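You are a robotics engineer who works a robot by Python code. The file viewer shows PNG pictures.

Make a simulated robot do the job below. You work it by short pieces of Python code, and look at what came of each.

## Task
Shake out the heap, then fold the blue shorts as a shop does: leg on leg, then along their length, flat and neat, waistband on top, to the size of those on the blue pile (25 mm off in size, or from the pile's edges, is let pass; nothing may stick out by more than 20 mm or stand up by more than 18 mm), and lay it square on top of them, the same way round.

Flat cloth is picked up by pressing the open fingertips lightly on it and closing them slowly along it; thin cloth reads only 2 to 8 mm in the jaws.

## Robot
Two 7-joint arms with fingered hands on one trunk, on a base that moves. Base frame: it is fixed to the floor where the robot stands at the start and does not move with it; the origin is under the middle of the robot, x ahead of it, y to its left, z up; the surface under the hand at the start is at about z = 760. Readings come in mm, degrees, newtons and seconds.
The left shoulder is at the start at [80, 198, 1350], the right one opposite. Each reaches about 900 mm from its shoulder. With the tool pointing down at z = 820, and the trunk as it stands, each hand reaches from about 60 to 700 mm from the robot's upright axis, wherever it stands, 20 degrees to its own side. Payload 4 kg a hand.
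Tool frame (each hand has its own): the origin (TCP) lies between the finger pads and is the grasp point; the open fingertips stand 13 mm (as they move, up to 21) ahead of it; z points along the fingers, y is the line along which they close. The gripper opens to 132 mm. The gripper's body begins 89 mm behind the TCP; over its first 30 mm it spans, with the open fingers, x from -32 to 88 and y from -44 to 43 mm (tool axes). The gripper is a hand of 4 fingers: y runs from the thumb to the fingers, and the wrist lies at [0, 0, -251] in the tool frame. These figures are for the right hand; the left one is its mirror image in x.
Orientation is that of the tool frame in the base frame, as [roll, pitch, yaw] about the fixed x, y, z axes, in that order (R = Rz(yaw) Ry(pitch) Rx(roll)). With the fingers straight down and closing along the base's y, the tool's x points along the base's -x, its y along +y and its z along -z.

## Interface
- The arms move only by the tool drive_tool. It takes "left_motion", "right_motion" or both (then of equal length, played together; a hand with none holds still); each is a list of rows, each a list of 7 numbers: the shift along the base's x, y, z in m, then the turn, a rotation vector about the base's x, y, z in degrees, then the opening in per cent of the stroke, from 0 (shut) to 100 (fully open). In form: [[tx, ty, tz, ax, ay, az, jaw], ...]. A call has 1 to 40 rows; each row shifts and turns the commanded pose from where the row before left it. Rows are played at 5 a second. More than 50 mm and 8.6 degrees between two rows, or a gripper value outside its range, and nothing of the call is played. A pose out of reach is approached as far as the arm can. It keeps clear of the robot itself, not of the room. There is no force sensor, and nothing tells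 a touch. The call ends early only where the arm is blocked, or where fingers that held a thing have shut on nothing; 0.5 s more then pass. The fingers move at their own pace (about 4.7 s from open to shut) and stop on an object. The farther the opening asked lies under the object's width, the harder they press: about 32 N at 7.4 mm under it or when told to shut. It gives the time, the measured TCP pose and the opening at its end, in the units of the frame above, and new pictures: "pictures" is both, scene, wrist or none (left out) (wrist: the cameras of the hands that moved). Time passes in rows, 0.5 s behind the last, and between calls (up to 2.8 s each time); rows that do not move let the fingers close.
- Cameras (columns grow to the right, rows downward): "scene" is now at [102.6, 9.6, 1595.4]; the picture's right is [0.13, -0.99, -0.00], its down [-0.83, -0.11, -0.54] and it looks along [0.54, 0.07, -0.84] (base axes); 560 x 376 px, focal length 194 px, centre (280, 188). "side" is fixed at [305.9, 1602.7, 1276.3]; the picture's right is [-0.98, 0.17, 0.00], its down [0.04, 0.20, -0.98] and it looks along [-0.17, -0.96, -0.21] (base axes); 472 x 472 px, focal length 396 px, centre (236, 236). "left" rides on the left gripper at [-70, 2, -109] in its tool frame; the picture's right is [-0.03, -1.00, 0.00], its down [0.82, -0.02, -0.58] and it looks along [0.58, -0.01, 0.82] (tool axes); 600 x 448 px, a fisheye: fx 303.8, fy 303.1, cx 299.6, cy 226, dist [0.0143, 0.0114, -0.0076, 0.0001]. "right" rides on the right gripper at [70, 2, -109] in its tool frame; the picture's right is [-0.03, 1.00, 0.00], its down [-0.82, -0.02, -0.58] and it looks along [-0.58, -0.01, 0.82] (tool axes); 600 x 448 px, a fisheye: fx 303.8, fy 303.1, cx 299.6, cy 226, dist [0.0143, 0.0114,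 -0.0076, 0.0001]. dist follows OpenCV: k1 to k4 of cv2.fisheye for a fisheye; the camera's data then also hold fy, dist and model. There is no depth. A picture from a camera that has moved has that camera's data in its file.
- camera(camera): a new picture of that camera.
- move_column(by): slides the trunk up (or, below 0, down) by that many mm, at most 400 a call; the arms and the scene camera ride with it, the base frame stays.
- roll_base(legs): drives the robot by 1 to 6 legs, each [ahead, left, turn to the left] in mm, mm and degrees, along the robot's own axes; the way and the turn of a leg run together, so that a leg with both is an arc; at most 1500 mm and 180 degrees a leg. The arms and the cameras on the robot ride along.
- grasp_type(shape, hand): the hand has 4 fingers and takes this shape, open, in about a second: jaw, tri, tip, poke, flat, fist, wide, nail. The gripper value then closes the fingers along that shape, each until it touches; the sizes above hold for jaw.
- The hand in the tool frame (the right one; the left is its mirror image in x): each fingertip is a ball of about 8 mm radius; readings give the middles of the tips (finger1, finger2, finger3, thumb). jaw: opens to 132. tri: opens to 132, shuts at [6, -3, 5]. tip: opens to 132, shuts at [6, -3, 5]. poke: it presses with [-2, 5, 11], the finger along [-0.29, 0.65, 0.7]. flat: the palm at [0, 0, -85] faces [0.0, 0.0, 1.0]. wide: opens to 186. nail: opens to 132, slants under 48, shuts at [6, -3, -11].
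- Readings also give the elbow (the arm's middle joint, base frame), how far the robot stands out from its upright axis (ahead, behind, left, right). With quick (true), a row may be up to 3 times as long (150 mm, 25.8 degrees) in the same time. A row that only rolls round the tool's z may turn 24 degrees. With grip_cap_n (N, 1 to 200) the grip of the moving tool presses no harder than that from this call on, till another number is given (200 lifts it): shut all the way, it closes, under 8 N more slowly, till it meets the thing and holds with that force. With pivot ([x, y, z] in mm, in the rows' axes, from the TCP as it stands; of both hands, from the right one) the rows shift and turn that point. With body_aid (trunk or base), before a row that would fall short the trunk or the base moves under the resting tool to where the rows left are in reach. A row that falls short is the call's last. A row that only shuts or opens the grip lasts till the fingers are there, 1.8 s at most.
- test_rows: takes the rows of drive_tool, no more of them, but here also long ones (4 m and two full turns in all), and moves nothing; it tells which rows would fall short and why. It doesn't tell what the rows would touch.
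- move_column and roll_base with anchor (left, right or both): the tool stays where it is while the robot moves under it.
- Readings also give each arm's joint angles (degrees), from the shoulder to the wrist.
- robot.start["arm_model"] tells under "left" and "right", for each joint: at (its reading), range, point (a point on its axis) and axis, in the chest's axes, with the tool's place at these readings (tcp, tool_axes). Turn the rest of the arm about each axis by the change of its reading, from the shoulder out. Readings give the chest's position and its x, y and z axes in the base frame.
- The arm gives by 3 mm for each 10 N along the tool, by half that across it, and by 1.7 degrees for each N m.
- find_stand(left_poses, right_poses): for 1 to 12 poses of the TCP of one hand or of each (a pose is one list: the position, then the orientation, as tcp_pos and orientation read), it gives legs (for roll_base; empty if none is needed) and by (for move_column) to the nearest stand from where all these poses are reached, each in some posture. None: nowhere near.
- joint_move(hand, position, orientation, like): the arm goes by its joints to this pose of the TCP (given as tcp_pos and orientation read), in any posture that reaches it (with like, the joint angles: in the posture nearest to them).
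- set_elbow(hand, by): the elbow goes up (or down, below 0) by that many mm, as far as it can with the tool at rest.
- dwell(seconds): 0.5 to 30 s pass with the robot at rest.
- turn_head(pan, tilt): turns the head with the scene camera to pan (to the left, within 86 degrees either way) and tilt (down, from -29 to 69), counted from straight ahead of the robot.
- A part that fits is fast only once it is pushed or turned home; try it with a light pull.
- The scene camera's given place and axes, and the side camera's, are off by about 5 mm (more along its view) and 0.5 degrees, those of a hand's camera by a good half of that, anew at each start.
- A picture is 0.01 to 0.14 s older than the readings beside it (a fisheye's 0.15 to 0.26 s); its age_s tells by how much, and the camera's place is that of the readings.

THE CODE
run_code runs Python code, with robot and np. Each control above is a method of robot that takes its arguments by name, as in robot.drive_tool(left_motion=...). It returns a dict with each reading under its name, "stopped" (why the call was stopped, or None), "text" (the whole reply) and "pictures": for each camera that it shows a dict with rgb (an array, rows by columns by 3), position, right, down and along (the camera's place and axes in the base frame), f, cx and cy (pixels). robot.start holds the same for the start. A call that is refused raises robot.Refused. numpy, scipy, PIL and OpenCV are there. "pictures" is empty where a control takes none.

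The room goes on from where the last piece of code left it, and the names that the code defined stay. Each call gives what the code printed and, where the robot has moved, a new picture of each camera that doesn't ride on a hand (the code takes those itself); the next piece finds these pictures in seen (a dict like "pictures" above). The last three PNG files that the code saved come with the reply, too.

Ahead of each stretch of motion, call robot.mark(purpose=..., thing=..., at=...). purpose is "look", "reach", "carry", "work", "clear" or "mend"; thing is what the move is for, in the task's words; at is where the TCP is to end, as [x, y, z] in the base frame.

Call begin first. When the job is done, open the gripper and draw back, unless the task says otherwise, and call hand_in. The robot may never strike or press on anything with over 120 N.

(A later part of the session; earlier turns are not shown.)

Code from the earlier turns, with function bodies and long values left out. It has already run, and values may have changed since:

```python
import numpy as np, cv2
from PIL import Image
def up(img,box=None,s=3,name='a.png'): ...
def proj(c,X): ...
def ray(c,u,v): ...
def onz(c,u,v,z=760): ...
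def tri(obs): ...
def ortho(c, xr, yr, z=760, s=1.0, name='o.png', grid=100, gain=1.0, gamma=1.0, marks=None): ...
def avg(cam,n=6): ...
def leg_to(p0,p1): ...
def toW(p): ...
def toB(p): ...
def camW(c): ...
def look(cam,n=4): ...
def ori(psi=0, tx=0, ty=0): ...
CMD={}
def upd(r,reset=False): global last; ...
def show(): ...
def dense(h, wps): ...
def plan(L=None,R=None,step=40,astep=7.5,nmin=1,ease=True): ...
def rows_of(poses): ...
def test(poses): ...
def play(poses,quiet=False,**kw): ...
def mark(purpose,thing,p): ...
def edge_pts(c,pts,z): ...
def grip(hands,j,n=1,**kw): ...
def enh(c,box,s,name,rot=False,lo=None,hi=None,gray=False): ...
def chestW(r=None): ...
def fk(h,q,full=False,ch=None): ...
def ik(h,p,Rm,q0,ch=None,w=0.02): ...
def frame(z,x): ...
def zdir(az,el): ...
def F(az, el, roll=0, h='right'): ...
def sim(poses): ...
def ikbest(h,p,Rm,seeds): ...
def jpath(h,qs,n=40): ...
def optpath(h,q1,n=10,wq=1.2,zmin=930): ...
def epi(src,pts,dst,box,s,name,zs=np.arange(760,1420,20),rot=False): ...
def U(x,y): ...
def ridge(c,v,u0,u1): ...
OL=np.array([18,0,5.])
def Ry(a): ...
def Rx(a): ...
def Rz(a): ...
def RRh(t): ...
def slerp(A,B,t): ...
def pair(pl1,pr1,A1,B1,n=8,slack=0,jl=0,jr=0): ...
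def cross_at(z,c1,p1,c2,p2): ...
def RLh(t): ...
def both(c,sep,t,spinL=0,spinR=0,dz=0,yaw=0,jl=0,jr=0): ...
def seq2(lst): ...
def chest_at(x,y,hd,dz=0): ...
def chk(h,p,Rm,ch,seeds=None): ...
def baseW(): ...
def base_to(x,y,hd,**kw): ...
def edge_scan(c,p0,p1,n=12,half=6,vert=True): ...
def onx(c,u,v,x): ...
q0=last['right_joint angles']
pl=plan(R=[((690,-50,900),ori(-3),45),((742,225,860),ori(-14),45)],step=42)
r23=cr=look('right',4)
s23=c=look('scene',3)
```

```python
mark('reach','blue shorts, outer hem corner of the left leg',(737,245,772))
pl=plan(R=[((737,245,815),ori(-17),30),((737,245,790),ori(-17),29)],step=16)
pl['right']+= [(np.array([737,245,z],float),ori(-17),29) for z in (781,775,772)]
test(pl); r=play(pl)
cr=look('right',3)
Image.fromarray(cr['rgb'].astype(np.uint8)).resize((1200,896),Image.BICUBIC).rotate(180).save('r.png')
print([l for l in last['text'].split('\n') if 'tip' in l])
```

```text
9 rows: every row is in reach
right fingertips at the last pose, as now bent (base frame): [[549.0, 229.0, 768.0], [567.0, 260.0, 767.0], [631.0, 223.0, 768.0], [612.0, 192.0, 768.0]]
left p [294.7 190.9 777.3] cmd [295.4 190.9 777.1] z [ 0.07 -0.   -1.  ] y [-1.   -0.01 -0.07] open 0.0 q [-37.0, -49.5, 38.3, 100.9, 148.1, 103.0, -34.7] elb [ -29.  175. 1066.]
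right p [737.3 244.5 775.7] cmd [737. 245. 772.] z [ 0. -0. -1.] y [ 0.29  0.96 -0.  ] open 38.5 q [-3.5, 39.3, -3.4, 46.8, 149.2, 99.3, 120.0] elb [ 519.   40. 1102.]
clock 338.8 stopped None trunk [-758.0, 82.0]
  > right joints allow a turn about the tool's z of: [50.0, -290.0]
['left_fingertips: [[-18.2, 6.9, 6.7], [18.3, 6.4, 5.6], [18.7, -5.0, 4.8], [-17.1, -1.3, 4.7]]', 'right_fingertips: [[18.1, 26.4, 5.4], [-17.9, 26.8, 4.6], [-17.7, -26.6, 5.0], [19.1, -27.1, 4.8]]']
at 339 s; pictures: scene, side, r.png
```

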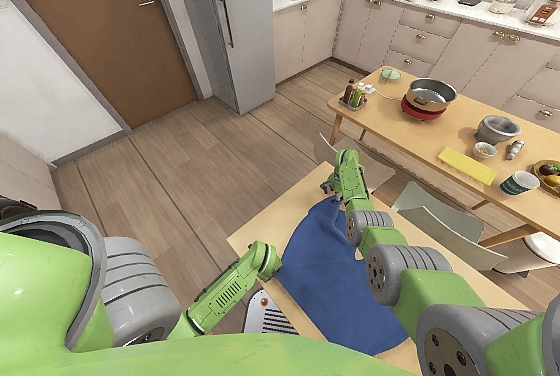

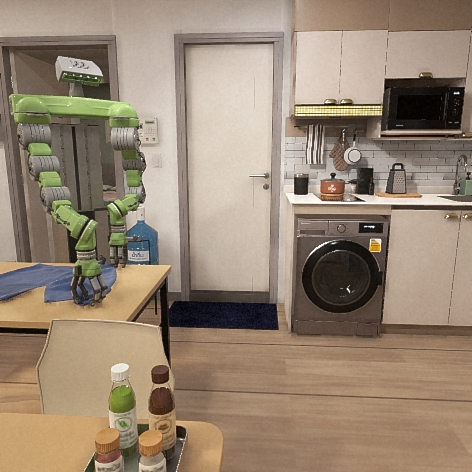

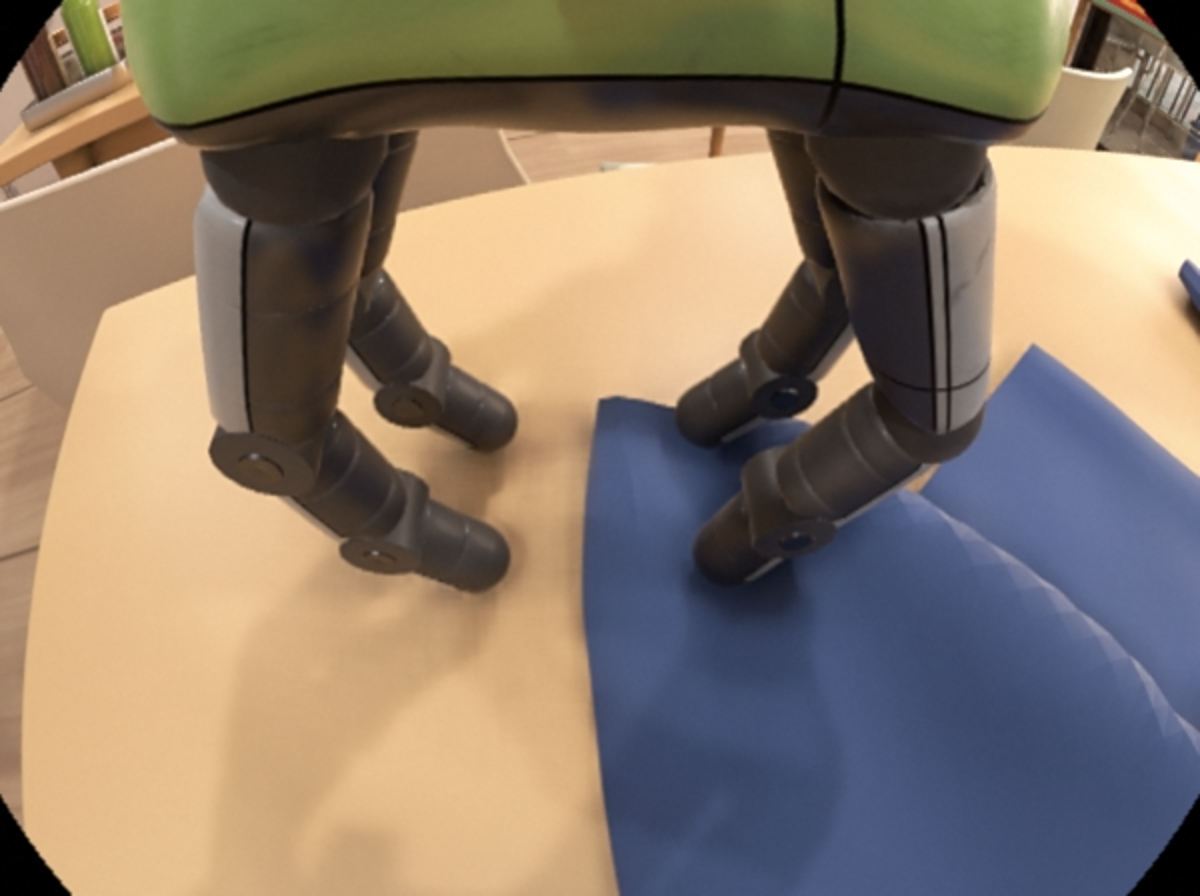

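```python
r=grip(['right'],0,2)
cr=look('right',3)
Image.fromarray(cr['rgb'].astype(np.uint8)).resize((1200,896),Image.BICUBIC).rotate(180).save('r.png')
print([l for l in last['text'].split('\n') if 'tip' in l])
```

```text
left p [295.1 191.  777.2] cmd [295.4 190.9 777.1] z [ 0.07 -0.   -1.  ] y [-1.   -0.01 -0.07] open 0.0 q [-37.0, -49.6, 38.3, 101.0, 148.1, 103.1, -34.7] elb [ -29.  175. 1066.]
right p [737.8 244.9 773.9] cmd [737. 245. 772.] z [ 0.01 -0.   -1.  ] y [ 0.29  0.96 -0.  ] open 5.2 q [-3.5, 39.4, -3.5, 46.7, 149.5, 98.8, 120.1] elb [ 519.   39. 1102.]
clock 344.6 stopped None trunk [-758.0, 82.0]
  > right joints allow a turn about the tool's z of: [50.0, -290.0]
['left_fingertips: [[-18.2, 6.9, 6.7], [18.3, 6.4, 5.6], [18.7, -5.0, 4.8], [-17.1, -1.3, 4.7]]', 'right_fingertips: [[17.3, 2.7, 3.6], [-18.2, 4.3, 4.1], [-17.7, -6.8, 3.5], [19.6, -6.7, 1.8]]']
at 345 s; pictures: scene, side, r.png
```

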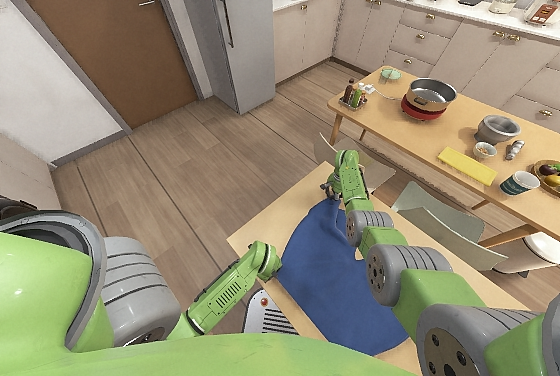

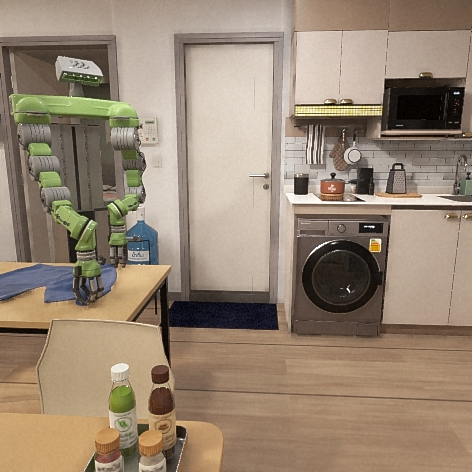

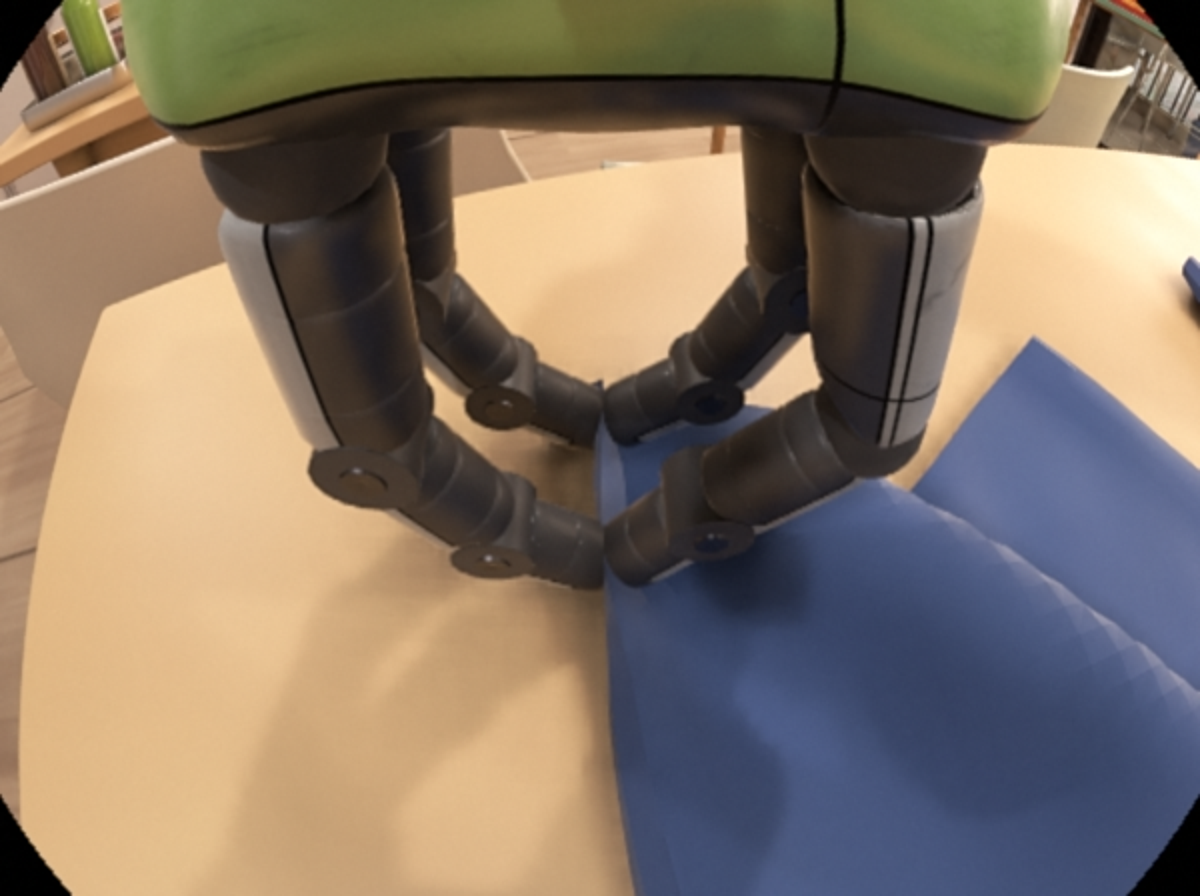

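```python
def segd(a,b,c,d):
    t=np.linspace(0,1,15)[:,None]; A=a+(b-a)*t; B=c+(d-c)*t
    return np.linalg.norm(A[:,None]-B[None],axis=-1).min()
def armpts(h,q,ch):
    P,R_,p=fk(h,q,True,ch=ch); return [p[1],p[2],p[3],p[4],p[5],p[6],P]
def run_seq(states,ql=None,qr=None,verbose=True):
    ql=last['left_joint angles'] if ql is None else ql; qr=last['right_joint angles'] if qr is None else qr
    for (b,L,Rr) in states:
        ch=chest_at(*b)
        ql,el=ik('left',np.array(L[0],float),L[1],ql,ch=ch); qr,er=ik('right',np.array(Rr[0],float),Rr[1],qr,ch=ch)
        A=armpts('left',ql,ch);B=armpts('right',qr,ch)
        dm=min(segd(A[i],A[i+1],B[j],B[j+1]) for i in range(6) for j in range(6))
        if verbose: print(np.round(b).astype(int),'L',np.round(L[0]).astype(int),ql.round().astype(int),'e%.0f'%el,'ws%.0f'%np.linalg.norm(A[4]-A[0]),'| R',np.round(Rr[0]).astype(int),qr.round().astype(int),'e%.0f'%er,'| gap %.0f'%dm)
    return ql,qr
def Lp(p,psi,tx=0,ty=0):
    A=ori(psi,tx,ty); return (np.array(p,float)-A@OL,A,0)
def Rp(p,psi,tx=0,ty=0): return (np.array(p,float),ori(psi,tx,ty),0)
b0=(161.6,-20.5,40.2,0)
ph1=[(Lp((295,168,800),85,0,-4),Rp((737,243,820),-15)),(Lp((296,135,850),70),Rp((735,200,910),-10,0,-8)),(Lp((296,90,885),50),Rp((732,120,985),-5,0,-18)),(Lp((297,50,900),35),Rp((730,45,1020),-3,0,-22))]
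ql,qr=run_seq([(b0,L,R_) for L,R_ in ph1])
for b1 in [(60,-170,10,0),(30,-150,0,0),(70,-220,25,0)]:
    print('base',b1)
    st=[(tuple(np.array(b0)*(1-t)+np.array(b1)*t),*ph1[-1]) for t in (.25,.5,.75,1)]
    ph3=[(Lp((297,-10,905),10),Rp((730,-50,1020),-3,0,-22)),(Lp((297,-80,885),-20),Rp((732,-160,965),-3,0,-16)),(Lp((296,-140,840),-45),Rp((733,-250,870),-3,0,-8)),(Lp((295,-172,785),-60),Rp((733,-285,790),-3,0,0))]
    run_seq(st+[(b1,L,R_) for L,R_ in ph3],ql,qr)
```

```text
[162 -20  40   0] L [296 186 805] [-39 -51  42 103 145 109 -41] e0 ws347 | R [737 243 820] [ -3  35   2  54 144 112 112] e0 | gap 283
[162 -20  40   0] L [302 152 855] [-48 -54  55  99 136 126 -56] e0 ws322 | R [735 200 910] [ -2  15  23  73 125 134  91] e0 | gap 233
[162 -20  40   0] L [308 104 890] [-60 -56  65  96 131 133 -69] e0 ws308 | R [732 120 985] [  2  -5  44  87 111 144  70] e0 | gap 202
[162 -20  40   0] L [312  60 905] [-69 -54  71  91 129 137 -77] e0 ws315 | R [ 730   45 1020] [ 10 -17  54  95 109 147  58] e0 | gap 175
base (60, -170, 10, 0)
[136 -58  33   0] L [312  60 905] [-55 -58  71  93 130 135 -83] e0 ws304 | R [ 730   45 1020] [ -2  -2  47  84 111 143  65] e0 | gap 197
[111 -95  25   0] L [312  60 905] [-40 -61  71  95 131 133 -89] e0 ws294 | R [ 730   45 1020] [-13  14  37  73 116 135  75] e0 | gap 210
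[  85 -133   18    0] L [312  60 905] [-23 -64  72  97 132 132 -98] e0 ws287 | R [ 730   45 1020] [-22  32  26  59 123 123  85] e0 | gap 218
[  60 -170   10    0] L [312  60 905] [  -4  -65   72   97  132  131 -109] e0 ws285 | R [ 730   45 1020] [-30  55   9  40 133 105  99] e0 | gap 228
[  60 -170   10    0] L [315  -7 910] [ -22  -65   75   95  132  132 -116] e0 ws287 | R [ 730  -50 1020] [-23  36  23  56 128 118  83] e0 | gap 211
[  60 -170   10    0] L [314 -86 890] [ -41  -58   74   86  134  129 -126] e0 ws322 | R [ 732 -160  965] [-11  27  25  61 133 120  72] e0 | gap 195
[  60 -170   10    0] L [ 309 -153  845] [ -53  -47   68   76  139  120 -133] e0 ws378 | R [ 733 -250  870] [ -1  30  16  52 143 110  68] e0 | gap 174
[  60 -170   10    0] L [ 304 -188  790] [ -58  -37   60   67  145  110 -137] e0 ws432 | R [ 733 -285  790] [  3  53  -5  26 154  87  74] e0 | gap 225
base (30, -150, 0, 0)
[129 -53  30   0] L [312  60 905] [-55 -57  71  93 129 135 -81] e0 ws305 | R [ 730   45 1020] [ -4   1  45  82 112 141  66] e0 | gap 194
[ 96 -85  20   0] L [312  60 905] [-38 -61  71  96 131 134 -87] e0 ws293 | R [ 730   45 1020] [-16  20  34  68 120 130  77] e0 | gap 203
[  63 -118   10    0] L [312  60 905] [-18 -65  71  98 132 132 -95] e0 ws284 | R [ 730   45 1020] [-27  42  19  50 129 114  89] e0 | gap 207
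[  30 -150    0    0] L [312  60 905] [   4  -65   70   99  132  132 -107] e0 ws281 | R [ 730   45 1020] [-37  81 -12  19 143  82 109] e14 | gap 232
[  30 -150    0    0] L [315  -7 910] [ -15  -65   73   96  131  133 -114] e0 ws285 | R [ 730  -50 1020] [-30  98 -25   3 148  70 108] e16 | gap 253
[  30 -150    0    0] L [314 -86 890] [ -33  -57   73   87  133  130 -124] e0 ws322 | R [ 732 -160  965] [-19  94 -25   3 155  70  95] e24 | gap 261
[  30 -150    0    0] L [ 309 -153  845] [ -45  -45   67   76  138  121 -132] e0 ws380 | R [ 733 -250  870] [ -9  81 -23  10 159  71  84] e0 | gap 250
[  30 -150    0    0] L [ 304 -188  790] [ -50  -36   59   68  144  111 -135] e0 ws434 | R [ 733 -285  790] [ -6  63 -12  19 159  76  77] e41 | gap 226
base (70, -220, 25, 0)
[139 -70  36   0] L [312  60 905] [-55 -57  72  92 130 135 -87] e0 ws308 | R [ 730   45 1020] [  1  -4  48  86 110 144  65] e0 | gap 202
[ 116 -120   33    0] L [312  60 905] [-39 -59  74  91 131 133 -97] e0 ws307 | R [ 730   45 1020] [ -7  10  40  75 113 138  74] e0 | gap 219
[  93 -170   29    0] L [312  60 905] [ -24  -59   76   87  131  132 -108] e0 ws313 | R [ 730   45 1020] [-14  26  30  64 119 129  84] e0 | gap 231
[  70 -220   25    0] L [312  60 905] [ -10  -56   78   82  132  132 -118] e0 ws326 | R [ 730   45 1020] [-20  44  17  49 126 116  96] e0 | gap 241
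[  70 -220   25    0] L [315  -7 910] [ -25  -59   81   82  132  132 -128] e0 ws319 | R [ 730  -50 1020] [-13  26  29  63 122 126  81] e0 | gap 230
[  70 -220   25    0] L [314 -86 890] [ -42  -56   79   78  135  127 -138] e0 ws340 | R [ 732 -160  965] [  0  16  31  69 128 128  70] e0 | gap 215
[  70 -220   25    0] L [ 309 -153  845] [ -55  -47   73   70  140  118 -145] e0 ws385 | R [ 733 -250  870] [ 11  16  23  64 138 118  67] e0 | gap 188
[  70 -220   25    0] L [ 304 -188  790] [ -61  -39   65   63  146  108 -148] e0 ws434 | R [ 733 -285  790] [ 16  28  11  48 147 105  69] e0 | gap 195
at 345 s; pictures: none, as the robot has not moved
```

```python
mark('work','blue shorts: fold leg on leg',(733,-285,785))
ph1=[(Lp((295,170,790),88,0,-4),Rp((737,245,805),-16)),(Lp((296,140,845),72),Rp((735,205,905),-10,0,-8)),(Lp((296,92,882),52),Rp((732,125,985),-5,0,-16)),(Lp((297,50,898),35),Rp((730,50,1018),-3,0,-20))]
for L,R_ in ph1: print(np.linalg.norm(L[0]+L[1]@OL-R_[0]).round(),end=' ')
pl=plan(L=[a for a,b in ph1],R=[b for a,b in ph1],step=25,astep=6)
t=test(pl)
if 'every row' in t['text']:
    r=play(pl)
    c=look('scene',3);cs=look('side',4);cl=look('left',2);cr=look('right',2)
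    Image.fromarray(cs['rgb'][150:350,0:200].astype(np.uint8)).resize((1000,1000),Image.BICUBIC).save('s.png')
    Image.fromarray(np.hstack([cl['rgb'][::-1,::-1],cr['rgb'][::-1,::-1]]).astype(np.uint8)).save('lr.png')
    Image.fromarray(c['rgb'][100:376,200:520].astype(np.uint8)).resize((960,828),Image.BICUBIC).save('sc.png')
```

```text
449.0 448.0 449.0 449.0 15 rows: every row is in reach
left fingertips at the last pose, as now bent (base frame): [[655.0, -216.0, 896.0], [669.0, -249.0, 898.0], [679.0, -245.0, 898.0], [664.0, -213.0, 898.0]]
right fingertips at the last pose, as now bent (base frame): [[770.0, 159.0, 1009.0], [779.0, 192.0, 1022.0], [789.0, 188.0, 1023.0], [779.0, 155.0, 1011.0]]
left p [311.4  60.2 902.9] cmd [311.7  60.3 903. ] z [ 0.  0. -1.] y [-0.58  0.82 -0.  ] open 0.0 q [-69.6, -52.3, 67.1, 93.0, 127.5, 137.8, -77.4] elb [  48.  209. 1095.]
right p [ 730.5   50.  1018.9] cmd [ 730.   50. 1018.] z [ 0.34 -0.   -0.94] y [0.05 1.   0.02] open 4.9 q [9.8, -12.7, 49.3, 96.4, 103.9, 154.0, 51.8] elb [ 430.  -76. 1074.]
clock 348.8 stopped None trunk [-758.0, 82.0]
  > left joints allow a turn about the tool's z of: [100.0, -270.0]
  > right joints allow a turn about the tool's z of: [130.0, -210.0]
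at 350 s; pictures: scene, side, s.png, lr.png, sc.png
```

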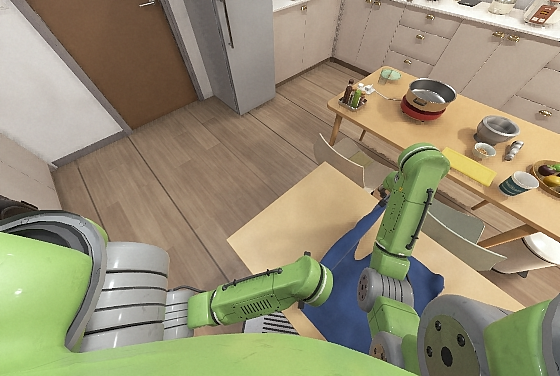

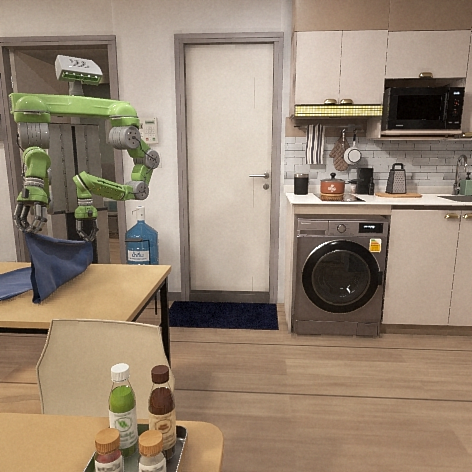

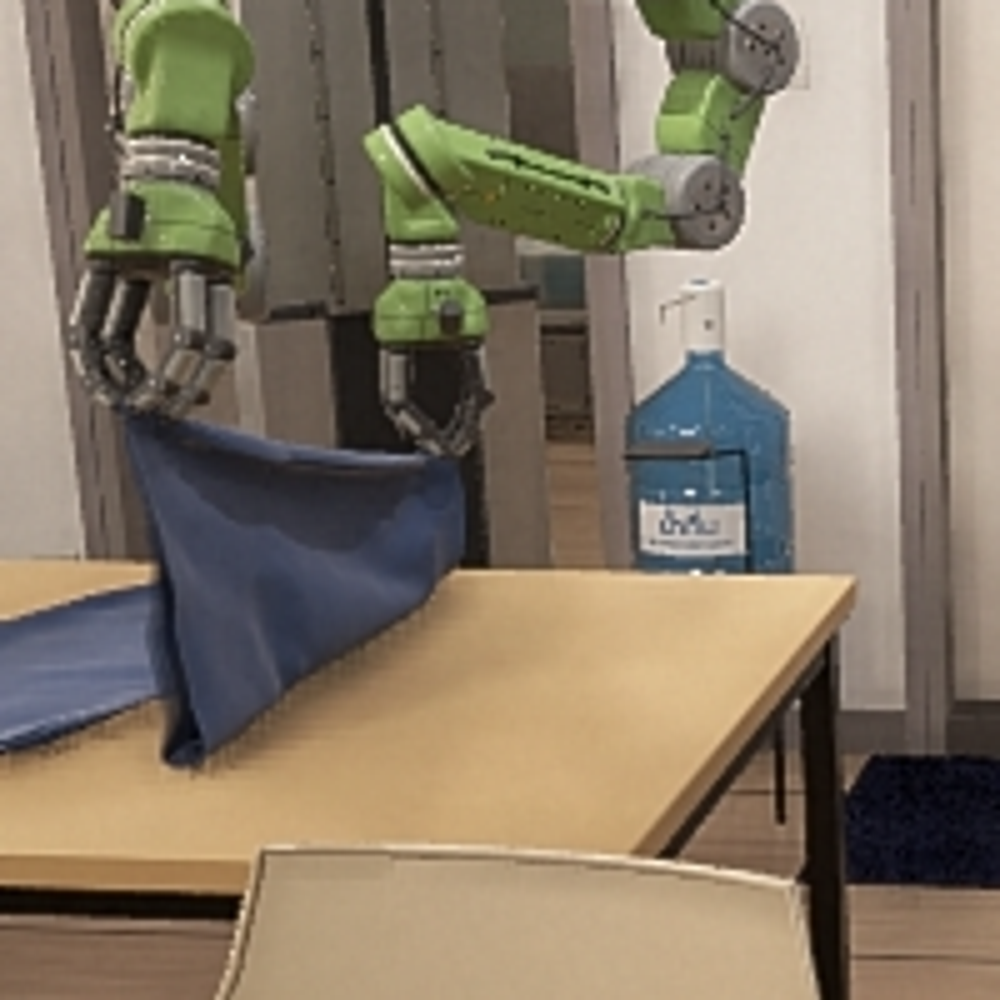

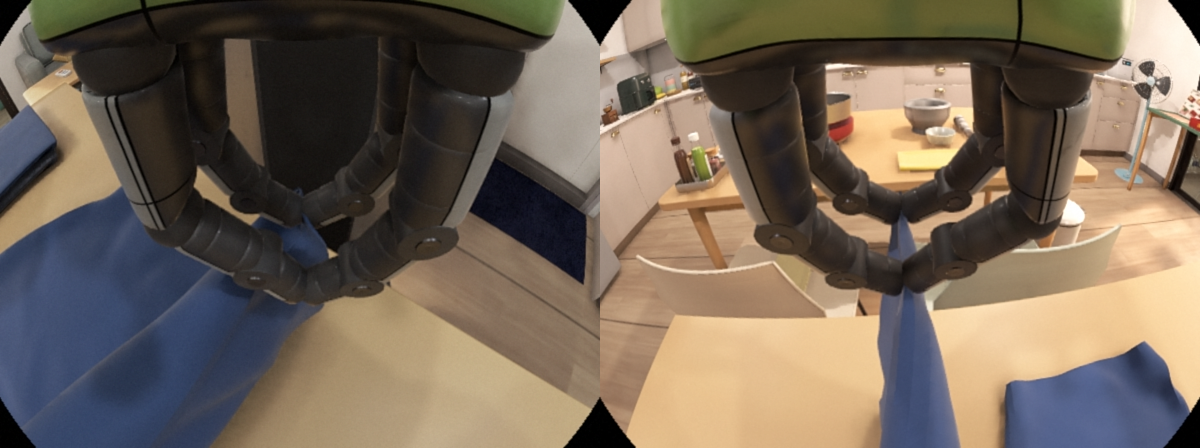

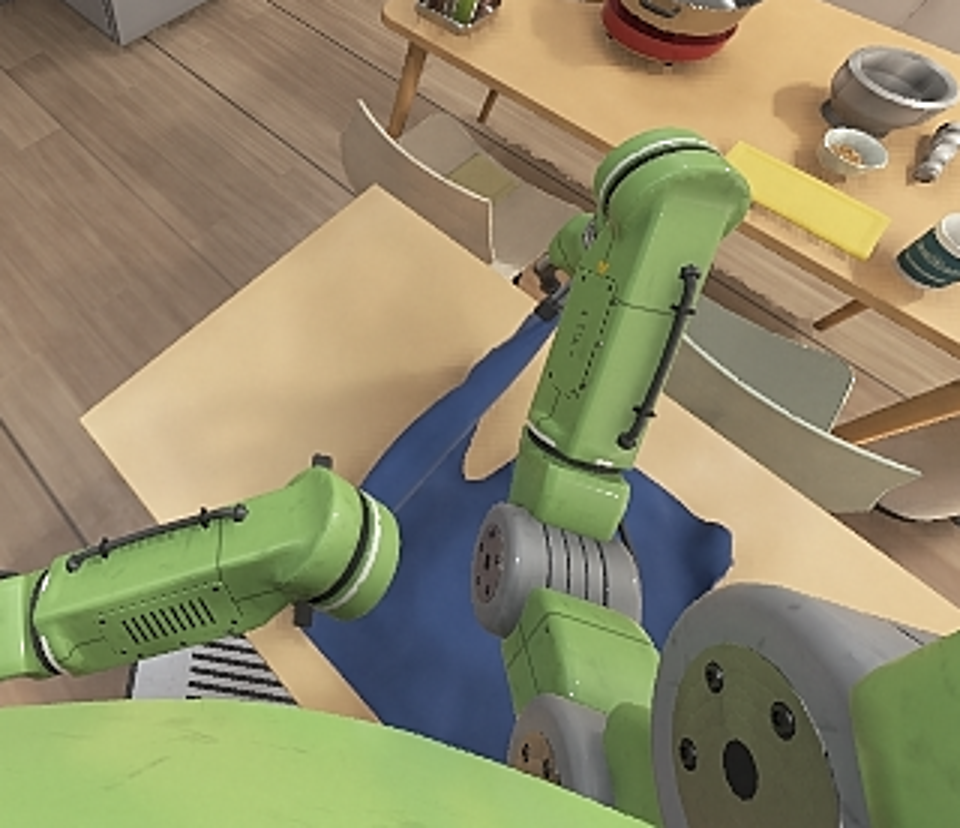

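```python
print(last['text'])
CL,CR=dict(CMD['left']),dict(CMD['right'])
r=base_to(70,-195,17,anchor='both')
c=look('scene',3);cs=look('side',4)
Image.fromarray(c['rgb'].astype(np.uint8)).resize((1120,752),Image.BICUBIC).save('sc.png')
ortho(c,(200,900),(-420,330),760,1.2,'o1.png',50,1.0)
```

```text
clock: 348.8
left_tcp_pos: [668.1, -230.6, 902.9]
left_orientation: [-180.0, 0.1, -68.4]
left_opening: 0.0
left_shape: jaw
left_fingertips: [[-18.2, 6.9, 6.7], [18.3, 6.4, 5.6], [18.7, -5.0, 4.8], [-17.1, -1.3, 4.7]]
left_joint angles: [-69.6, -52.3, 67.1, 93.0, 127.5, 137.8, -77.4]
left_elbow: [461.0, -451.0, 1095.0]
right_tcp_pos: [777.2, 174.2, 1018.9]
right_orientation: [178.9, 20.0, -107.0]
right_opening: 4.9
right_shape: jaw
right_fingertips: [[17.3, 2.7, 3.6], [-18.2, 4.3, 4.1], [-17.7, -6.8, 3.5], [17.6, -6.9, 2.3]]
right_joint angles: [9.8, -12.7, 49.3, 96.4, 103.9, 154.0, 51.8]
right_elbow: [828.0, -148.0, 1074.0]
left joints allow a turn about the tool's z of: [100.0, -270.0]
right joints allow a turn about the tool's z of: [130.0, -210.0]
trunk travel left (down, up): [-758.0, 82.0]
robot x, y, heading: [711.0, -395.3, 116.5]
stands out: [530.0, 280.0, 400.0, 360.0]
chest position: [711.3, -394.0, 1351.1]
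chest axes: [[-0.4418, 0.8971, -0.0013], [-0.8971, -0.4418, 0.0003], [-0.0003, 0.0013, 1.0]]
head pan, tilt: [7.6, 57.0]
leg [-165.  -110.1  -23.2] -> [  66.2 -193.6   16.5]
left p [313.2  63.1 901.9] cmd [313.2  63.1 901.9] z [ 0. -0. -1.] y [-0.57  0.82 -0.  ] open 0.0 q [-5.6, -60.3, 71.2, 94.6, 130.9, 133.3, -115.4] elb [  13.    5. 1108.]
right p [ 731.6   50.6 1018.7] cmd [ 731.6   50.6 1018.7] z [ 0.34 -0.   -0.94] y [0.05 1.   0.01] open 4.9 q [-26.3, 53.3, 8.6, 45.2, 129.5, 112.6, 96.8] elb [ 422. -156. 1201.]
clock 356.9 stopped None trunk [-758.0, 82.0]
at 358 s; pictures: scene, side, sc.png, o1.png
```

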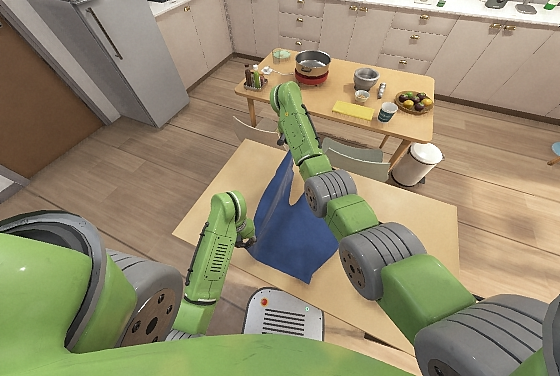

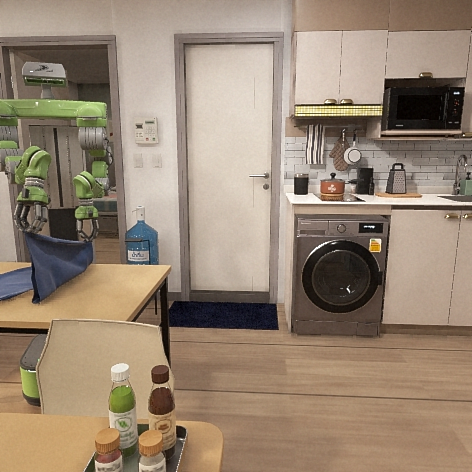

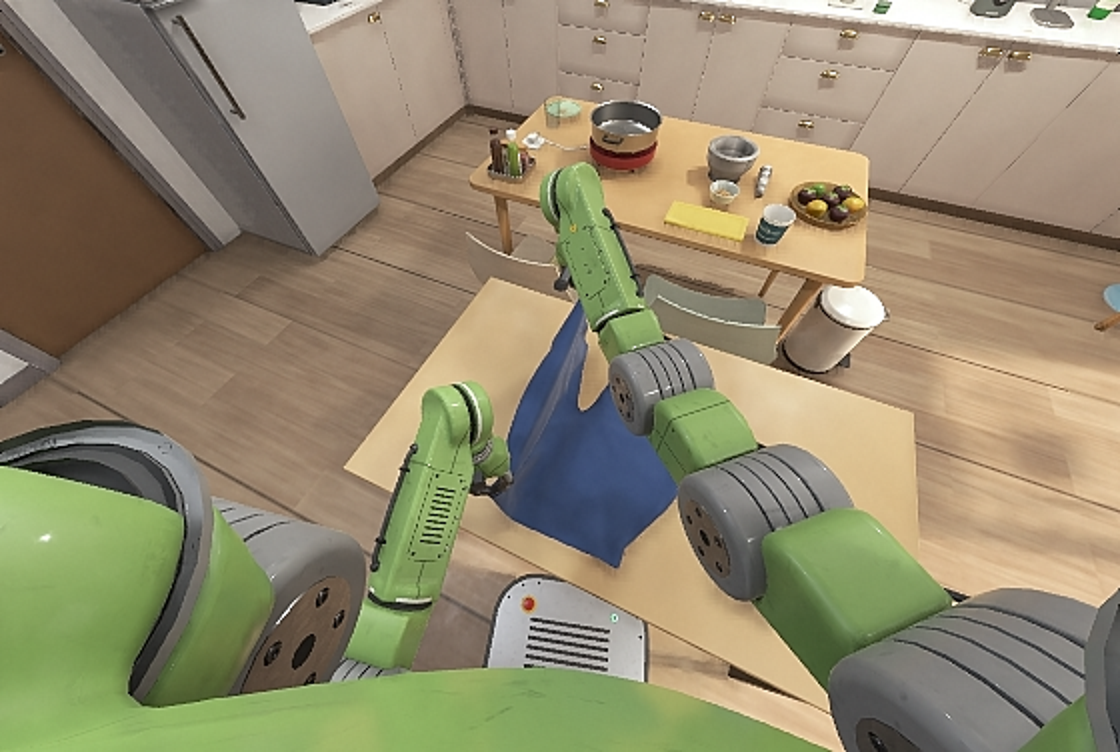

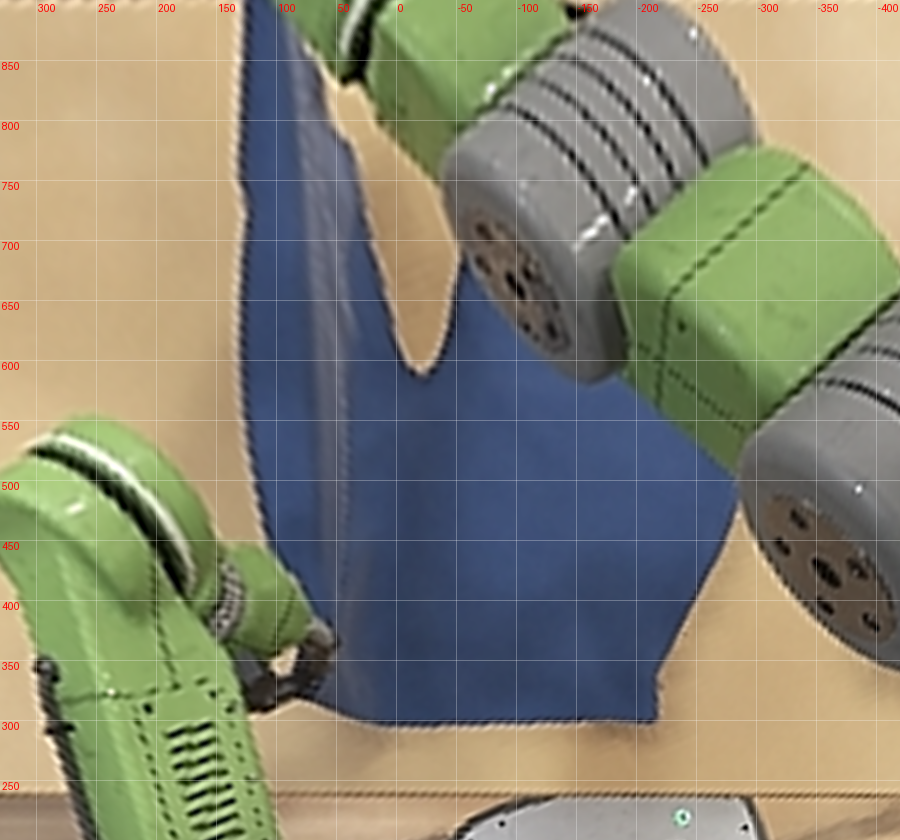

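```python
ph3=[(Lp((297,-10,905),10),Rp((730,-45,1018),-3,0,-20)),(Lp((297,-85,888),-20),Rp((732,-155,968),-3,0,-15)),(Lp((296,-150,842),-50),Rp((733,-245,872),-3,0,-8))]
for L,R_ in ph3: print(np.linalg.norm(L[0]+L[1]@OL-R_[0]).round(),end=' ')
pl=plan(L=[a for a,b in ph3],R=[b for a,b in ph3],step=25,astep=6)
t=test(pl)
if 'every row' in t['text']:
    r=play(pl)
    c=look('scene',3);l25=cl=look('left',3);r25=cr=look('right',3)
    Image.fromarray(np.hstack([cl['rgb'][::-1,::-1],cr['rgb'][::-1,::-1]]).astype(np.uint8)).resize((1800,672),Image.BICUBIC).save('lr.png')
    ortho(c,(200,900),(-420,330),760,1.2,'o1.png',50,1.0)
    a=ortho(cl,(230,430),(-300,-50),764,3,'o2.png',50,gamma=.8)
```

```text
449.0 448.0 448.0 16 rows: every row is in reach
left fingertips at the last pose, as now bent (base frame): [[900.0, -274.0, 841.0], [868.0, -291.0, 842.0], [873.0, -301.0, 842.0], [904.0, -282.0, 843.0]]
right fingertips at the last pose, as now bent (base frame): [[1057.0, 90.0, 866.0], [1067.0, 125.0, 871.0], [1077.0, 121.0, 872.0], [1067.0, 87.0, 868.0]]
left p [ 307.6 -165.9  848.1] cmd [ 307.6 -163.8  847. ] z [ 0. -0. -1.] y [0.76 0.65 0.  ] open 0.0 q [-57.2, -42.0, 61.4, 81.5, 135.6, 125.6, -143.3] elb [  72.   34. 1078.]
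right p [ 733.  -246.   872.2] cmd [ 733. -245.  872.] z [ 0.14 -0.   -0.99] y [0.05 1.   0.01] open 4.9 q [3.6, 23.3, 16.0, 64.1, 138.9, 117.0, 66.5] elb [ 397. -314. 1087.]
clock 364.2 stopped None trunk [-758.0, 82.0]
  > left joints allow a turn about the tool's z of: [30.0, -330.0]
  > right joints allow a turn about the tool's z of: [100.0, -240.0]
at 365 s; pictures: scene, side, lr.png, o1.png, o2.png
```

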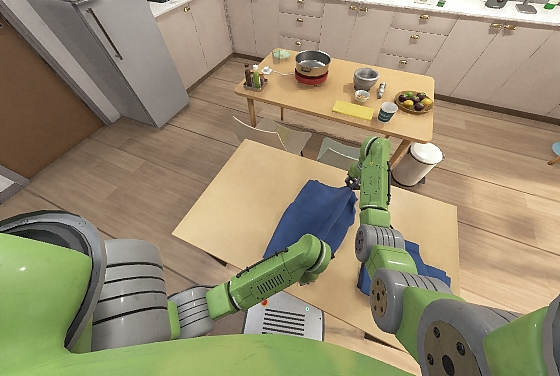

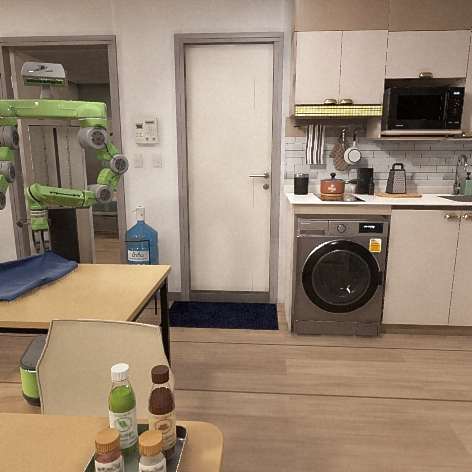

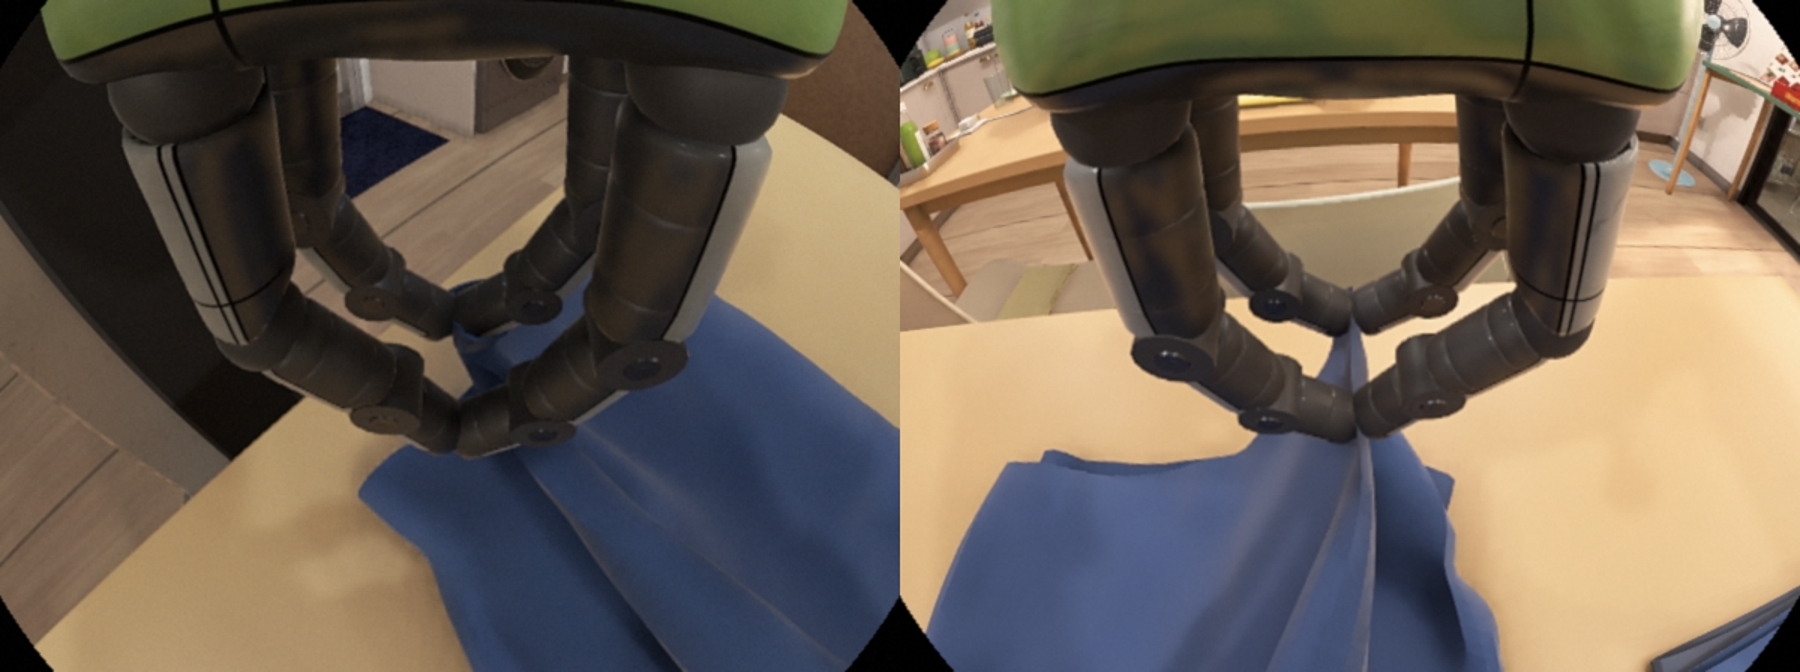

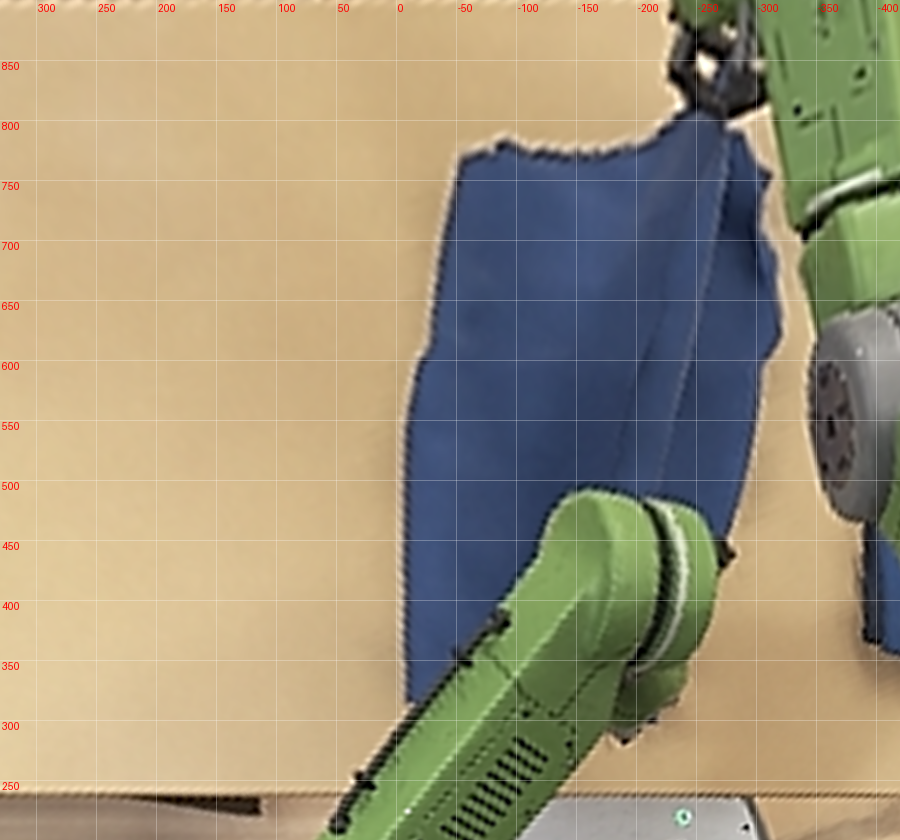

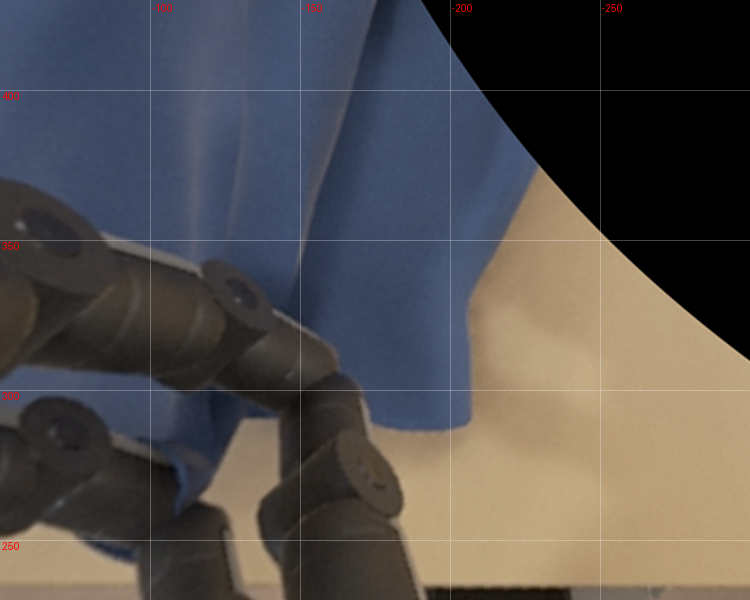

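```python
l25=cl=look('left',6);r25=cr=look('right',6); c=look('scene',8)
enh(cl,(130,0,420,260),4,'l.png',rot=True)
enh(cr,(180,0,600,260),3,'r.png',rot=True)
enh(c,(255,170,375,280),9,'sc.png')
```

```text
at 369 s; pictures: l.png, r.png, sc.png
```

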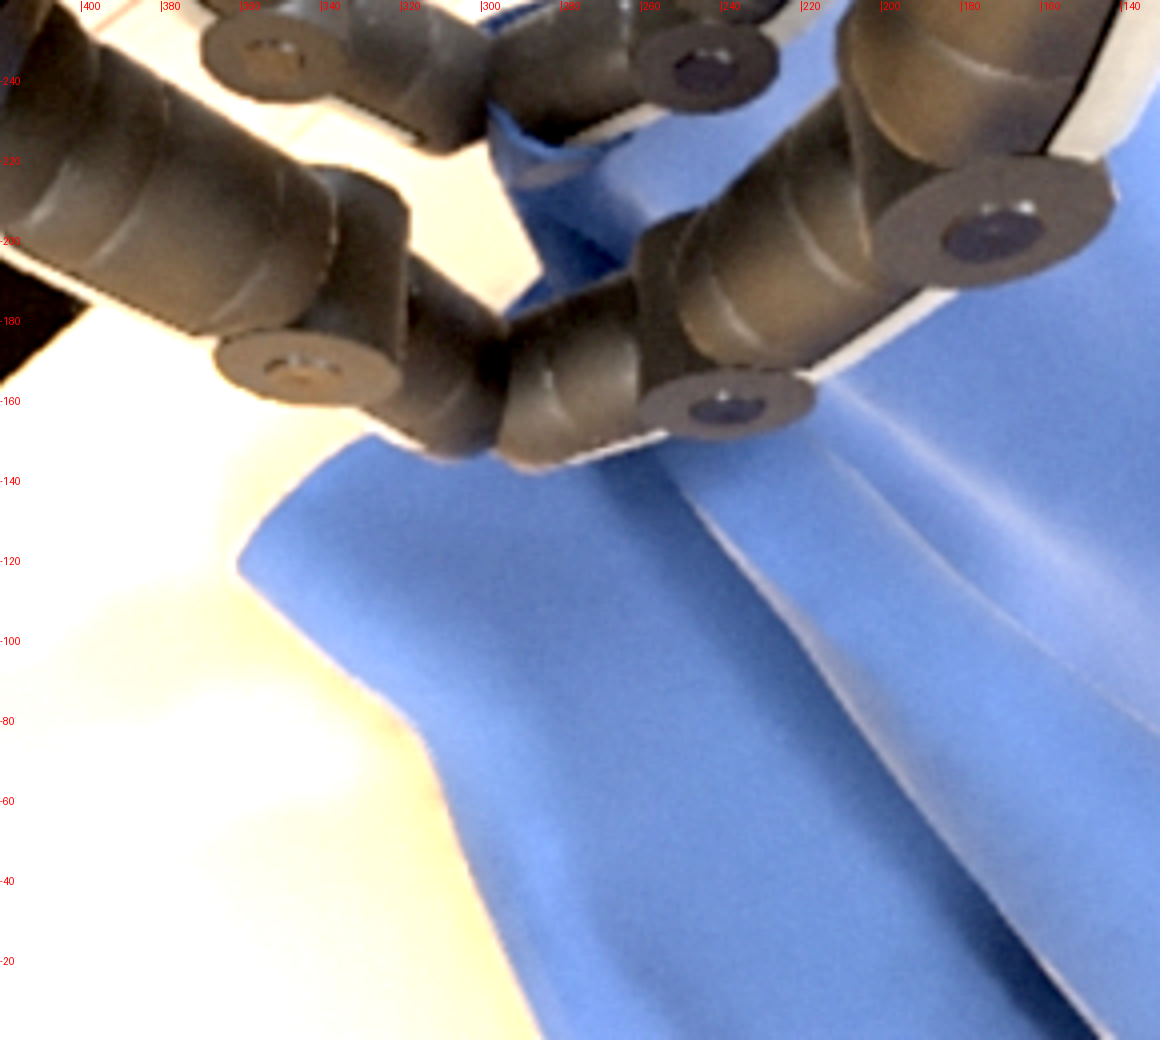

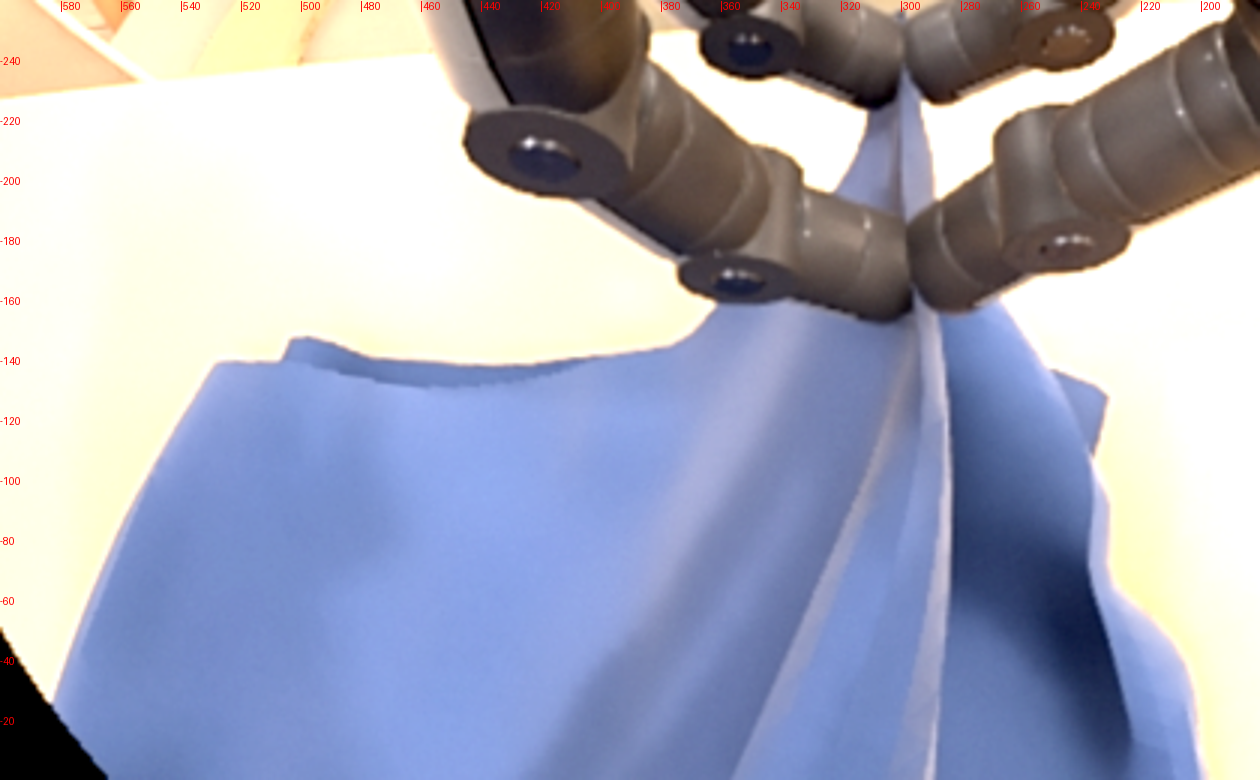

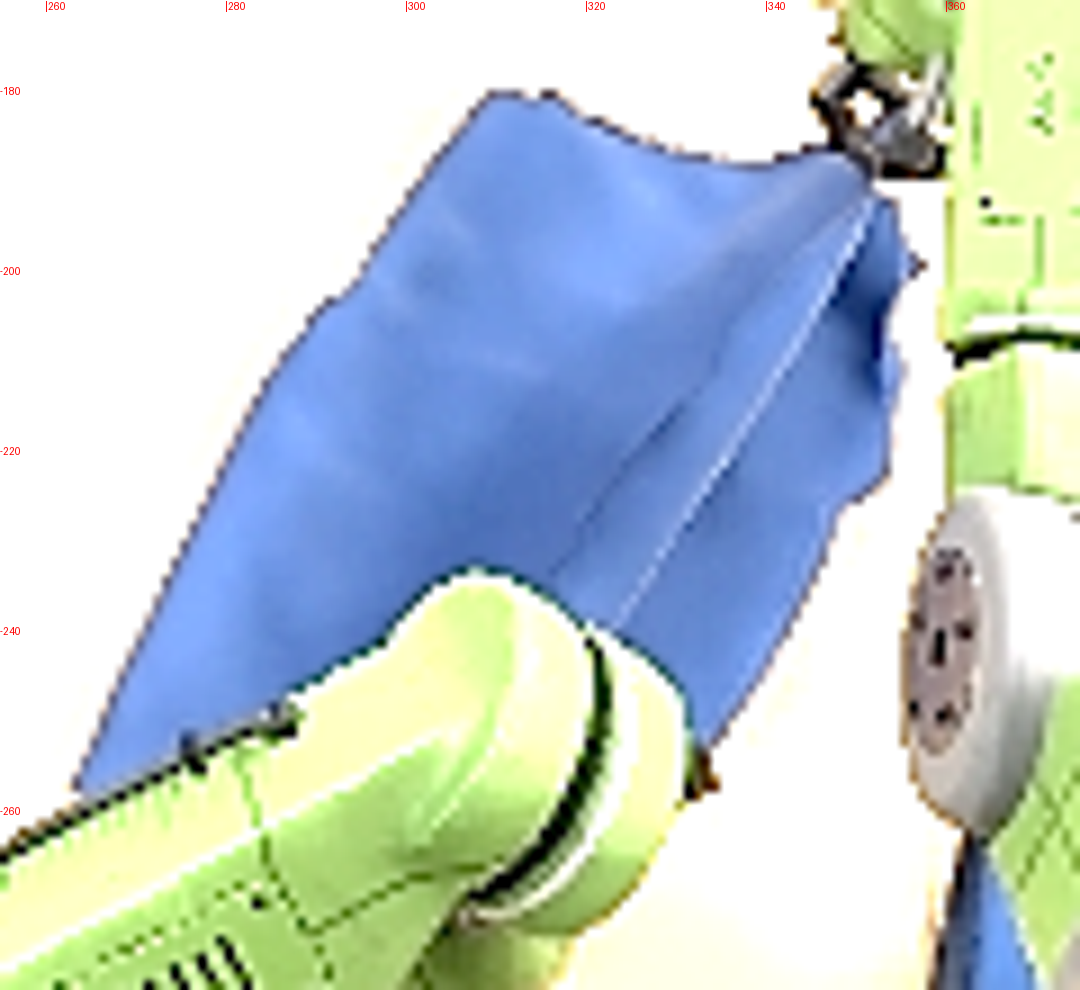

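```python
ph4=[(Lp((293,-186,810),-62),Rp((729,-280,825),-3,12,-6)),(Lp((292,-198,781),-70),Rp((726,-292,790),-2,20,-4))]
print(ph4[-1][1][1][:,2])
for L,R_ in ph4: print(np.linalg.norm(L[0]+L[1]@OL-R_[0]).round(),end=' ')
pl=plan(L=[a for a,b in ph4],R=[b for a,b in ph4],step=20,astep=5)
t=test(pl); sim(pl)
```

```text
[ 0.06834802  0.3417401  -0.93730585]
446.0 444.0 6 rows: right hand would fall short: row 5, 6 (row 5: joint 5 at its end (1 is at the shoulder); short by 5.0 mm and 1.0 degrees; another posture of the arm reaches the last pose; with body_aid the robot looks for a place from which the rows are in reach)
left fingertips at the last pose, as now bent (base frame): [[951.0, -300.0, 780.0], [915.0, -305.0, 781.0], [917.0, -316.0, 782.0], [952.0, -309.0, 782.0]]
right fingertips at the last pose, as now bent (base frame): [[1100.0, 72.0, 787.0], [1110.0, 107.0, 789.0], [1120.0, 104.0, 786.0], [1110.0, 69.0, 785.0]]
left 3 [ -63.  -34.   55.   74.  140.  118. -146.] 0.0 elbow [  91.   19. 1066.]
left 5 [ -65.  -31.   52.   71.  143.  113. -148.] 0.0 elbow [  95.   15. 1061.]
right 3 [ 15.  25.   9.  59. 160. 106.  61.] 0.0 elbow [ 398. -353. 1077.]
right 4 [ 17.  35. -12.  68. 163. 106.  58.] 9.1 elbow [ 400. -360. 1071.]
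right 5 [ 17.  35. -12.  68. 163. 107.  57.] 20.4 elbow [ 400. -362. 1072.]
at 371 s; pictures: scene, side
```

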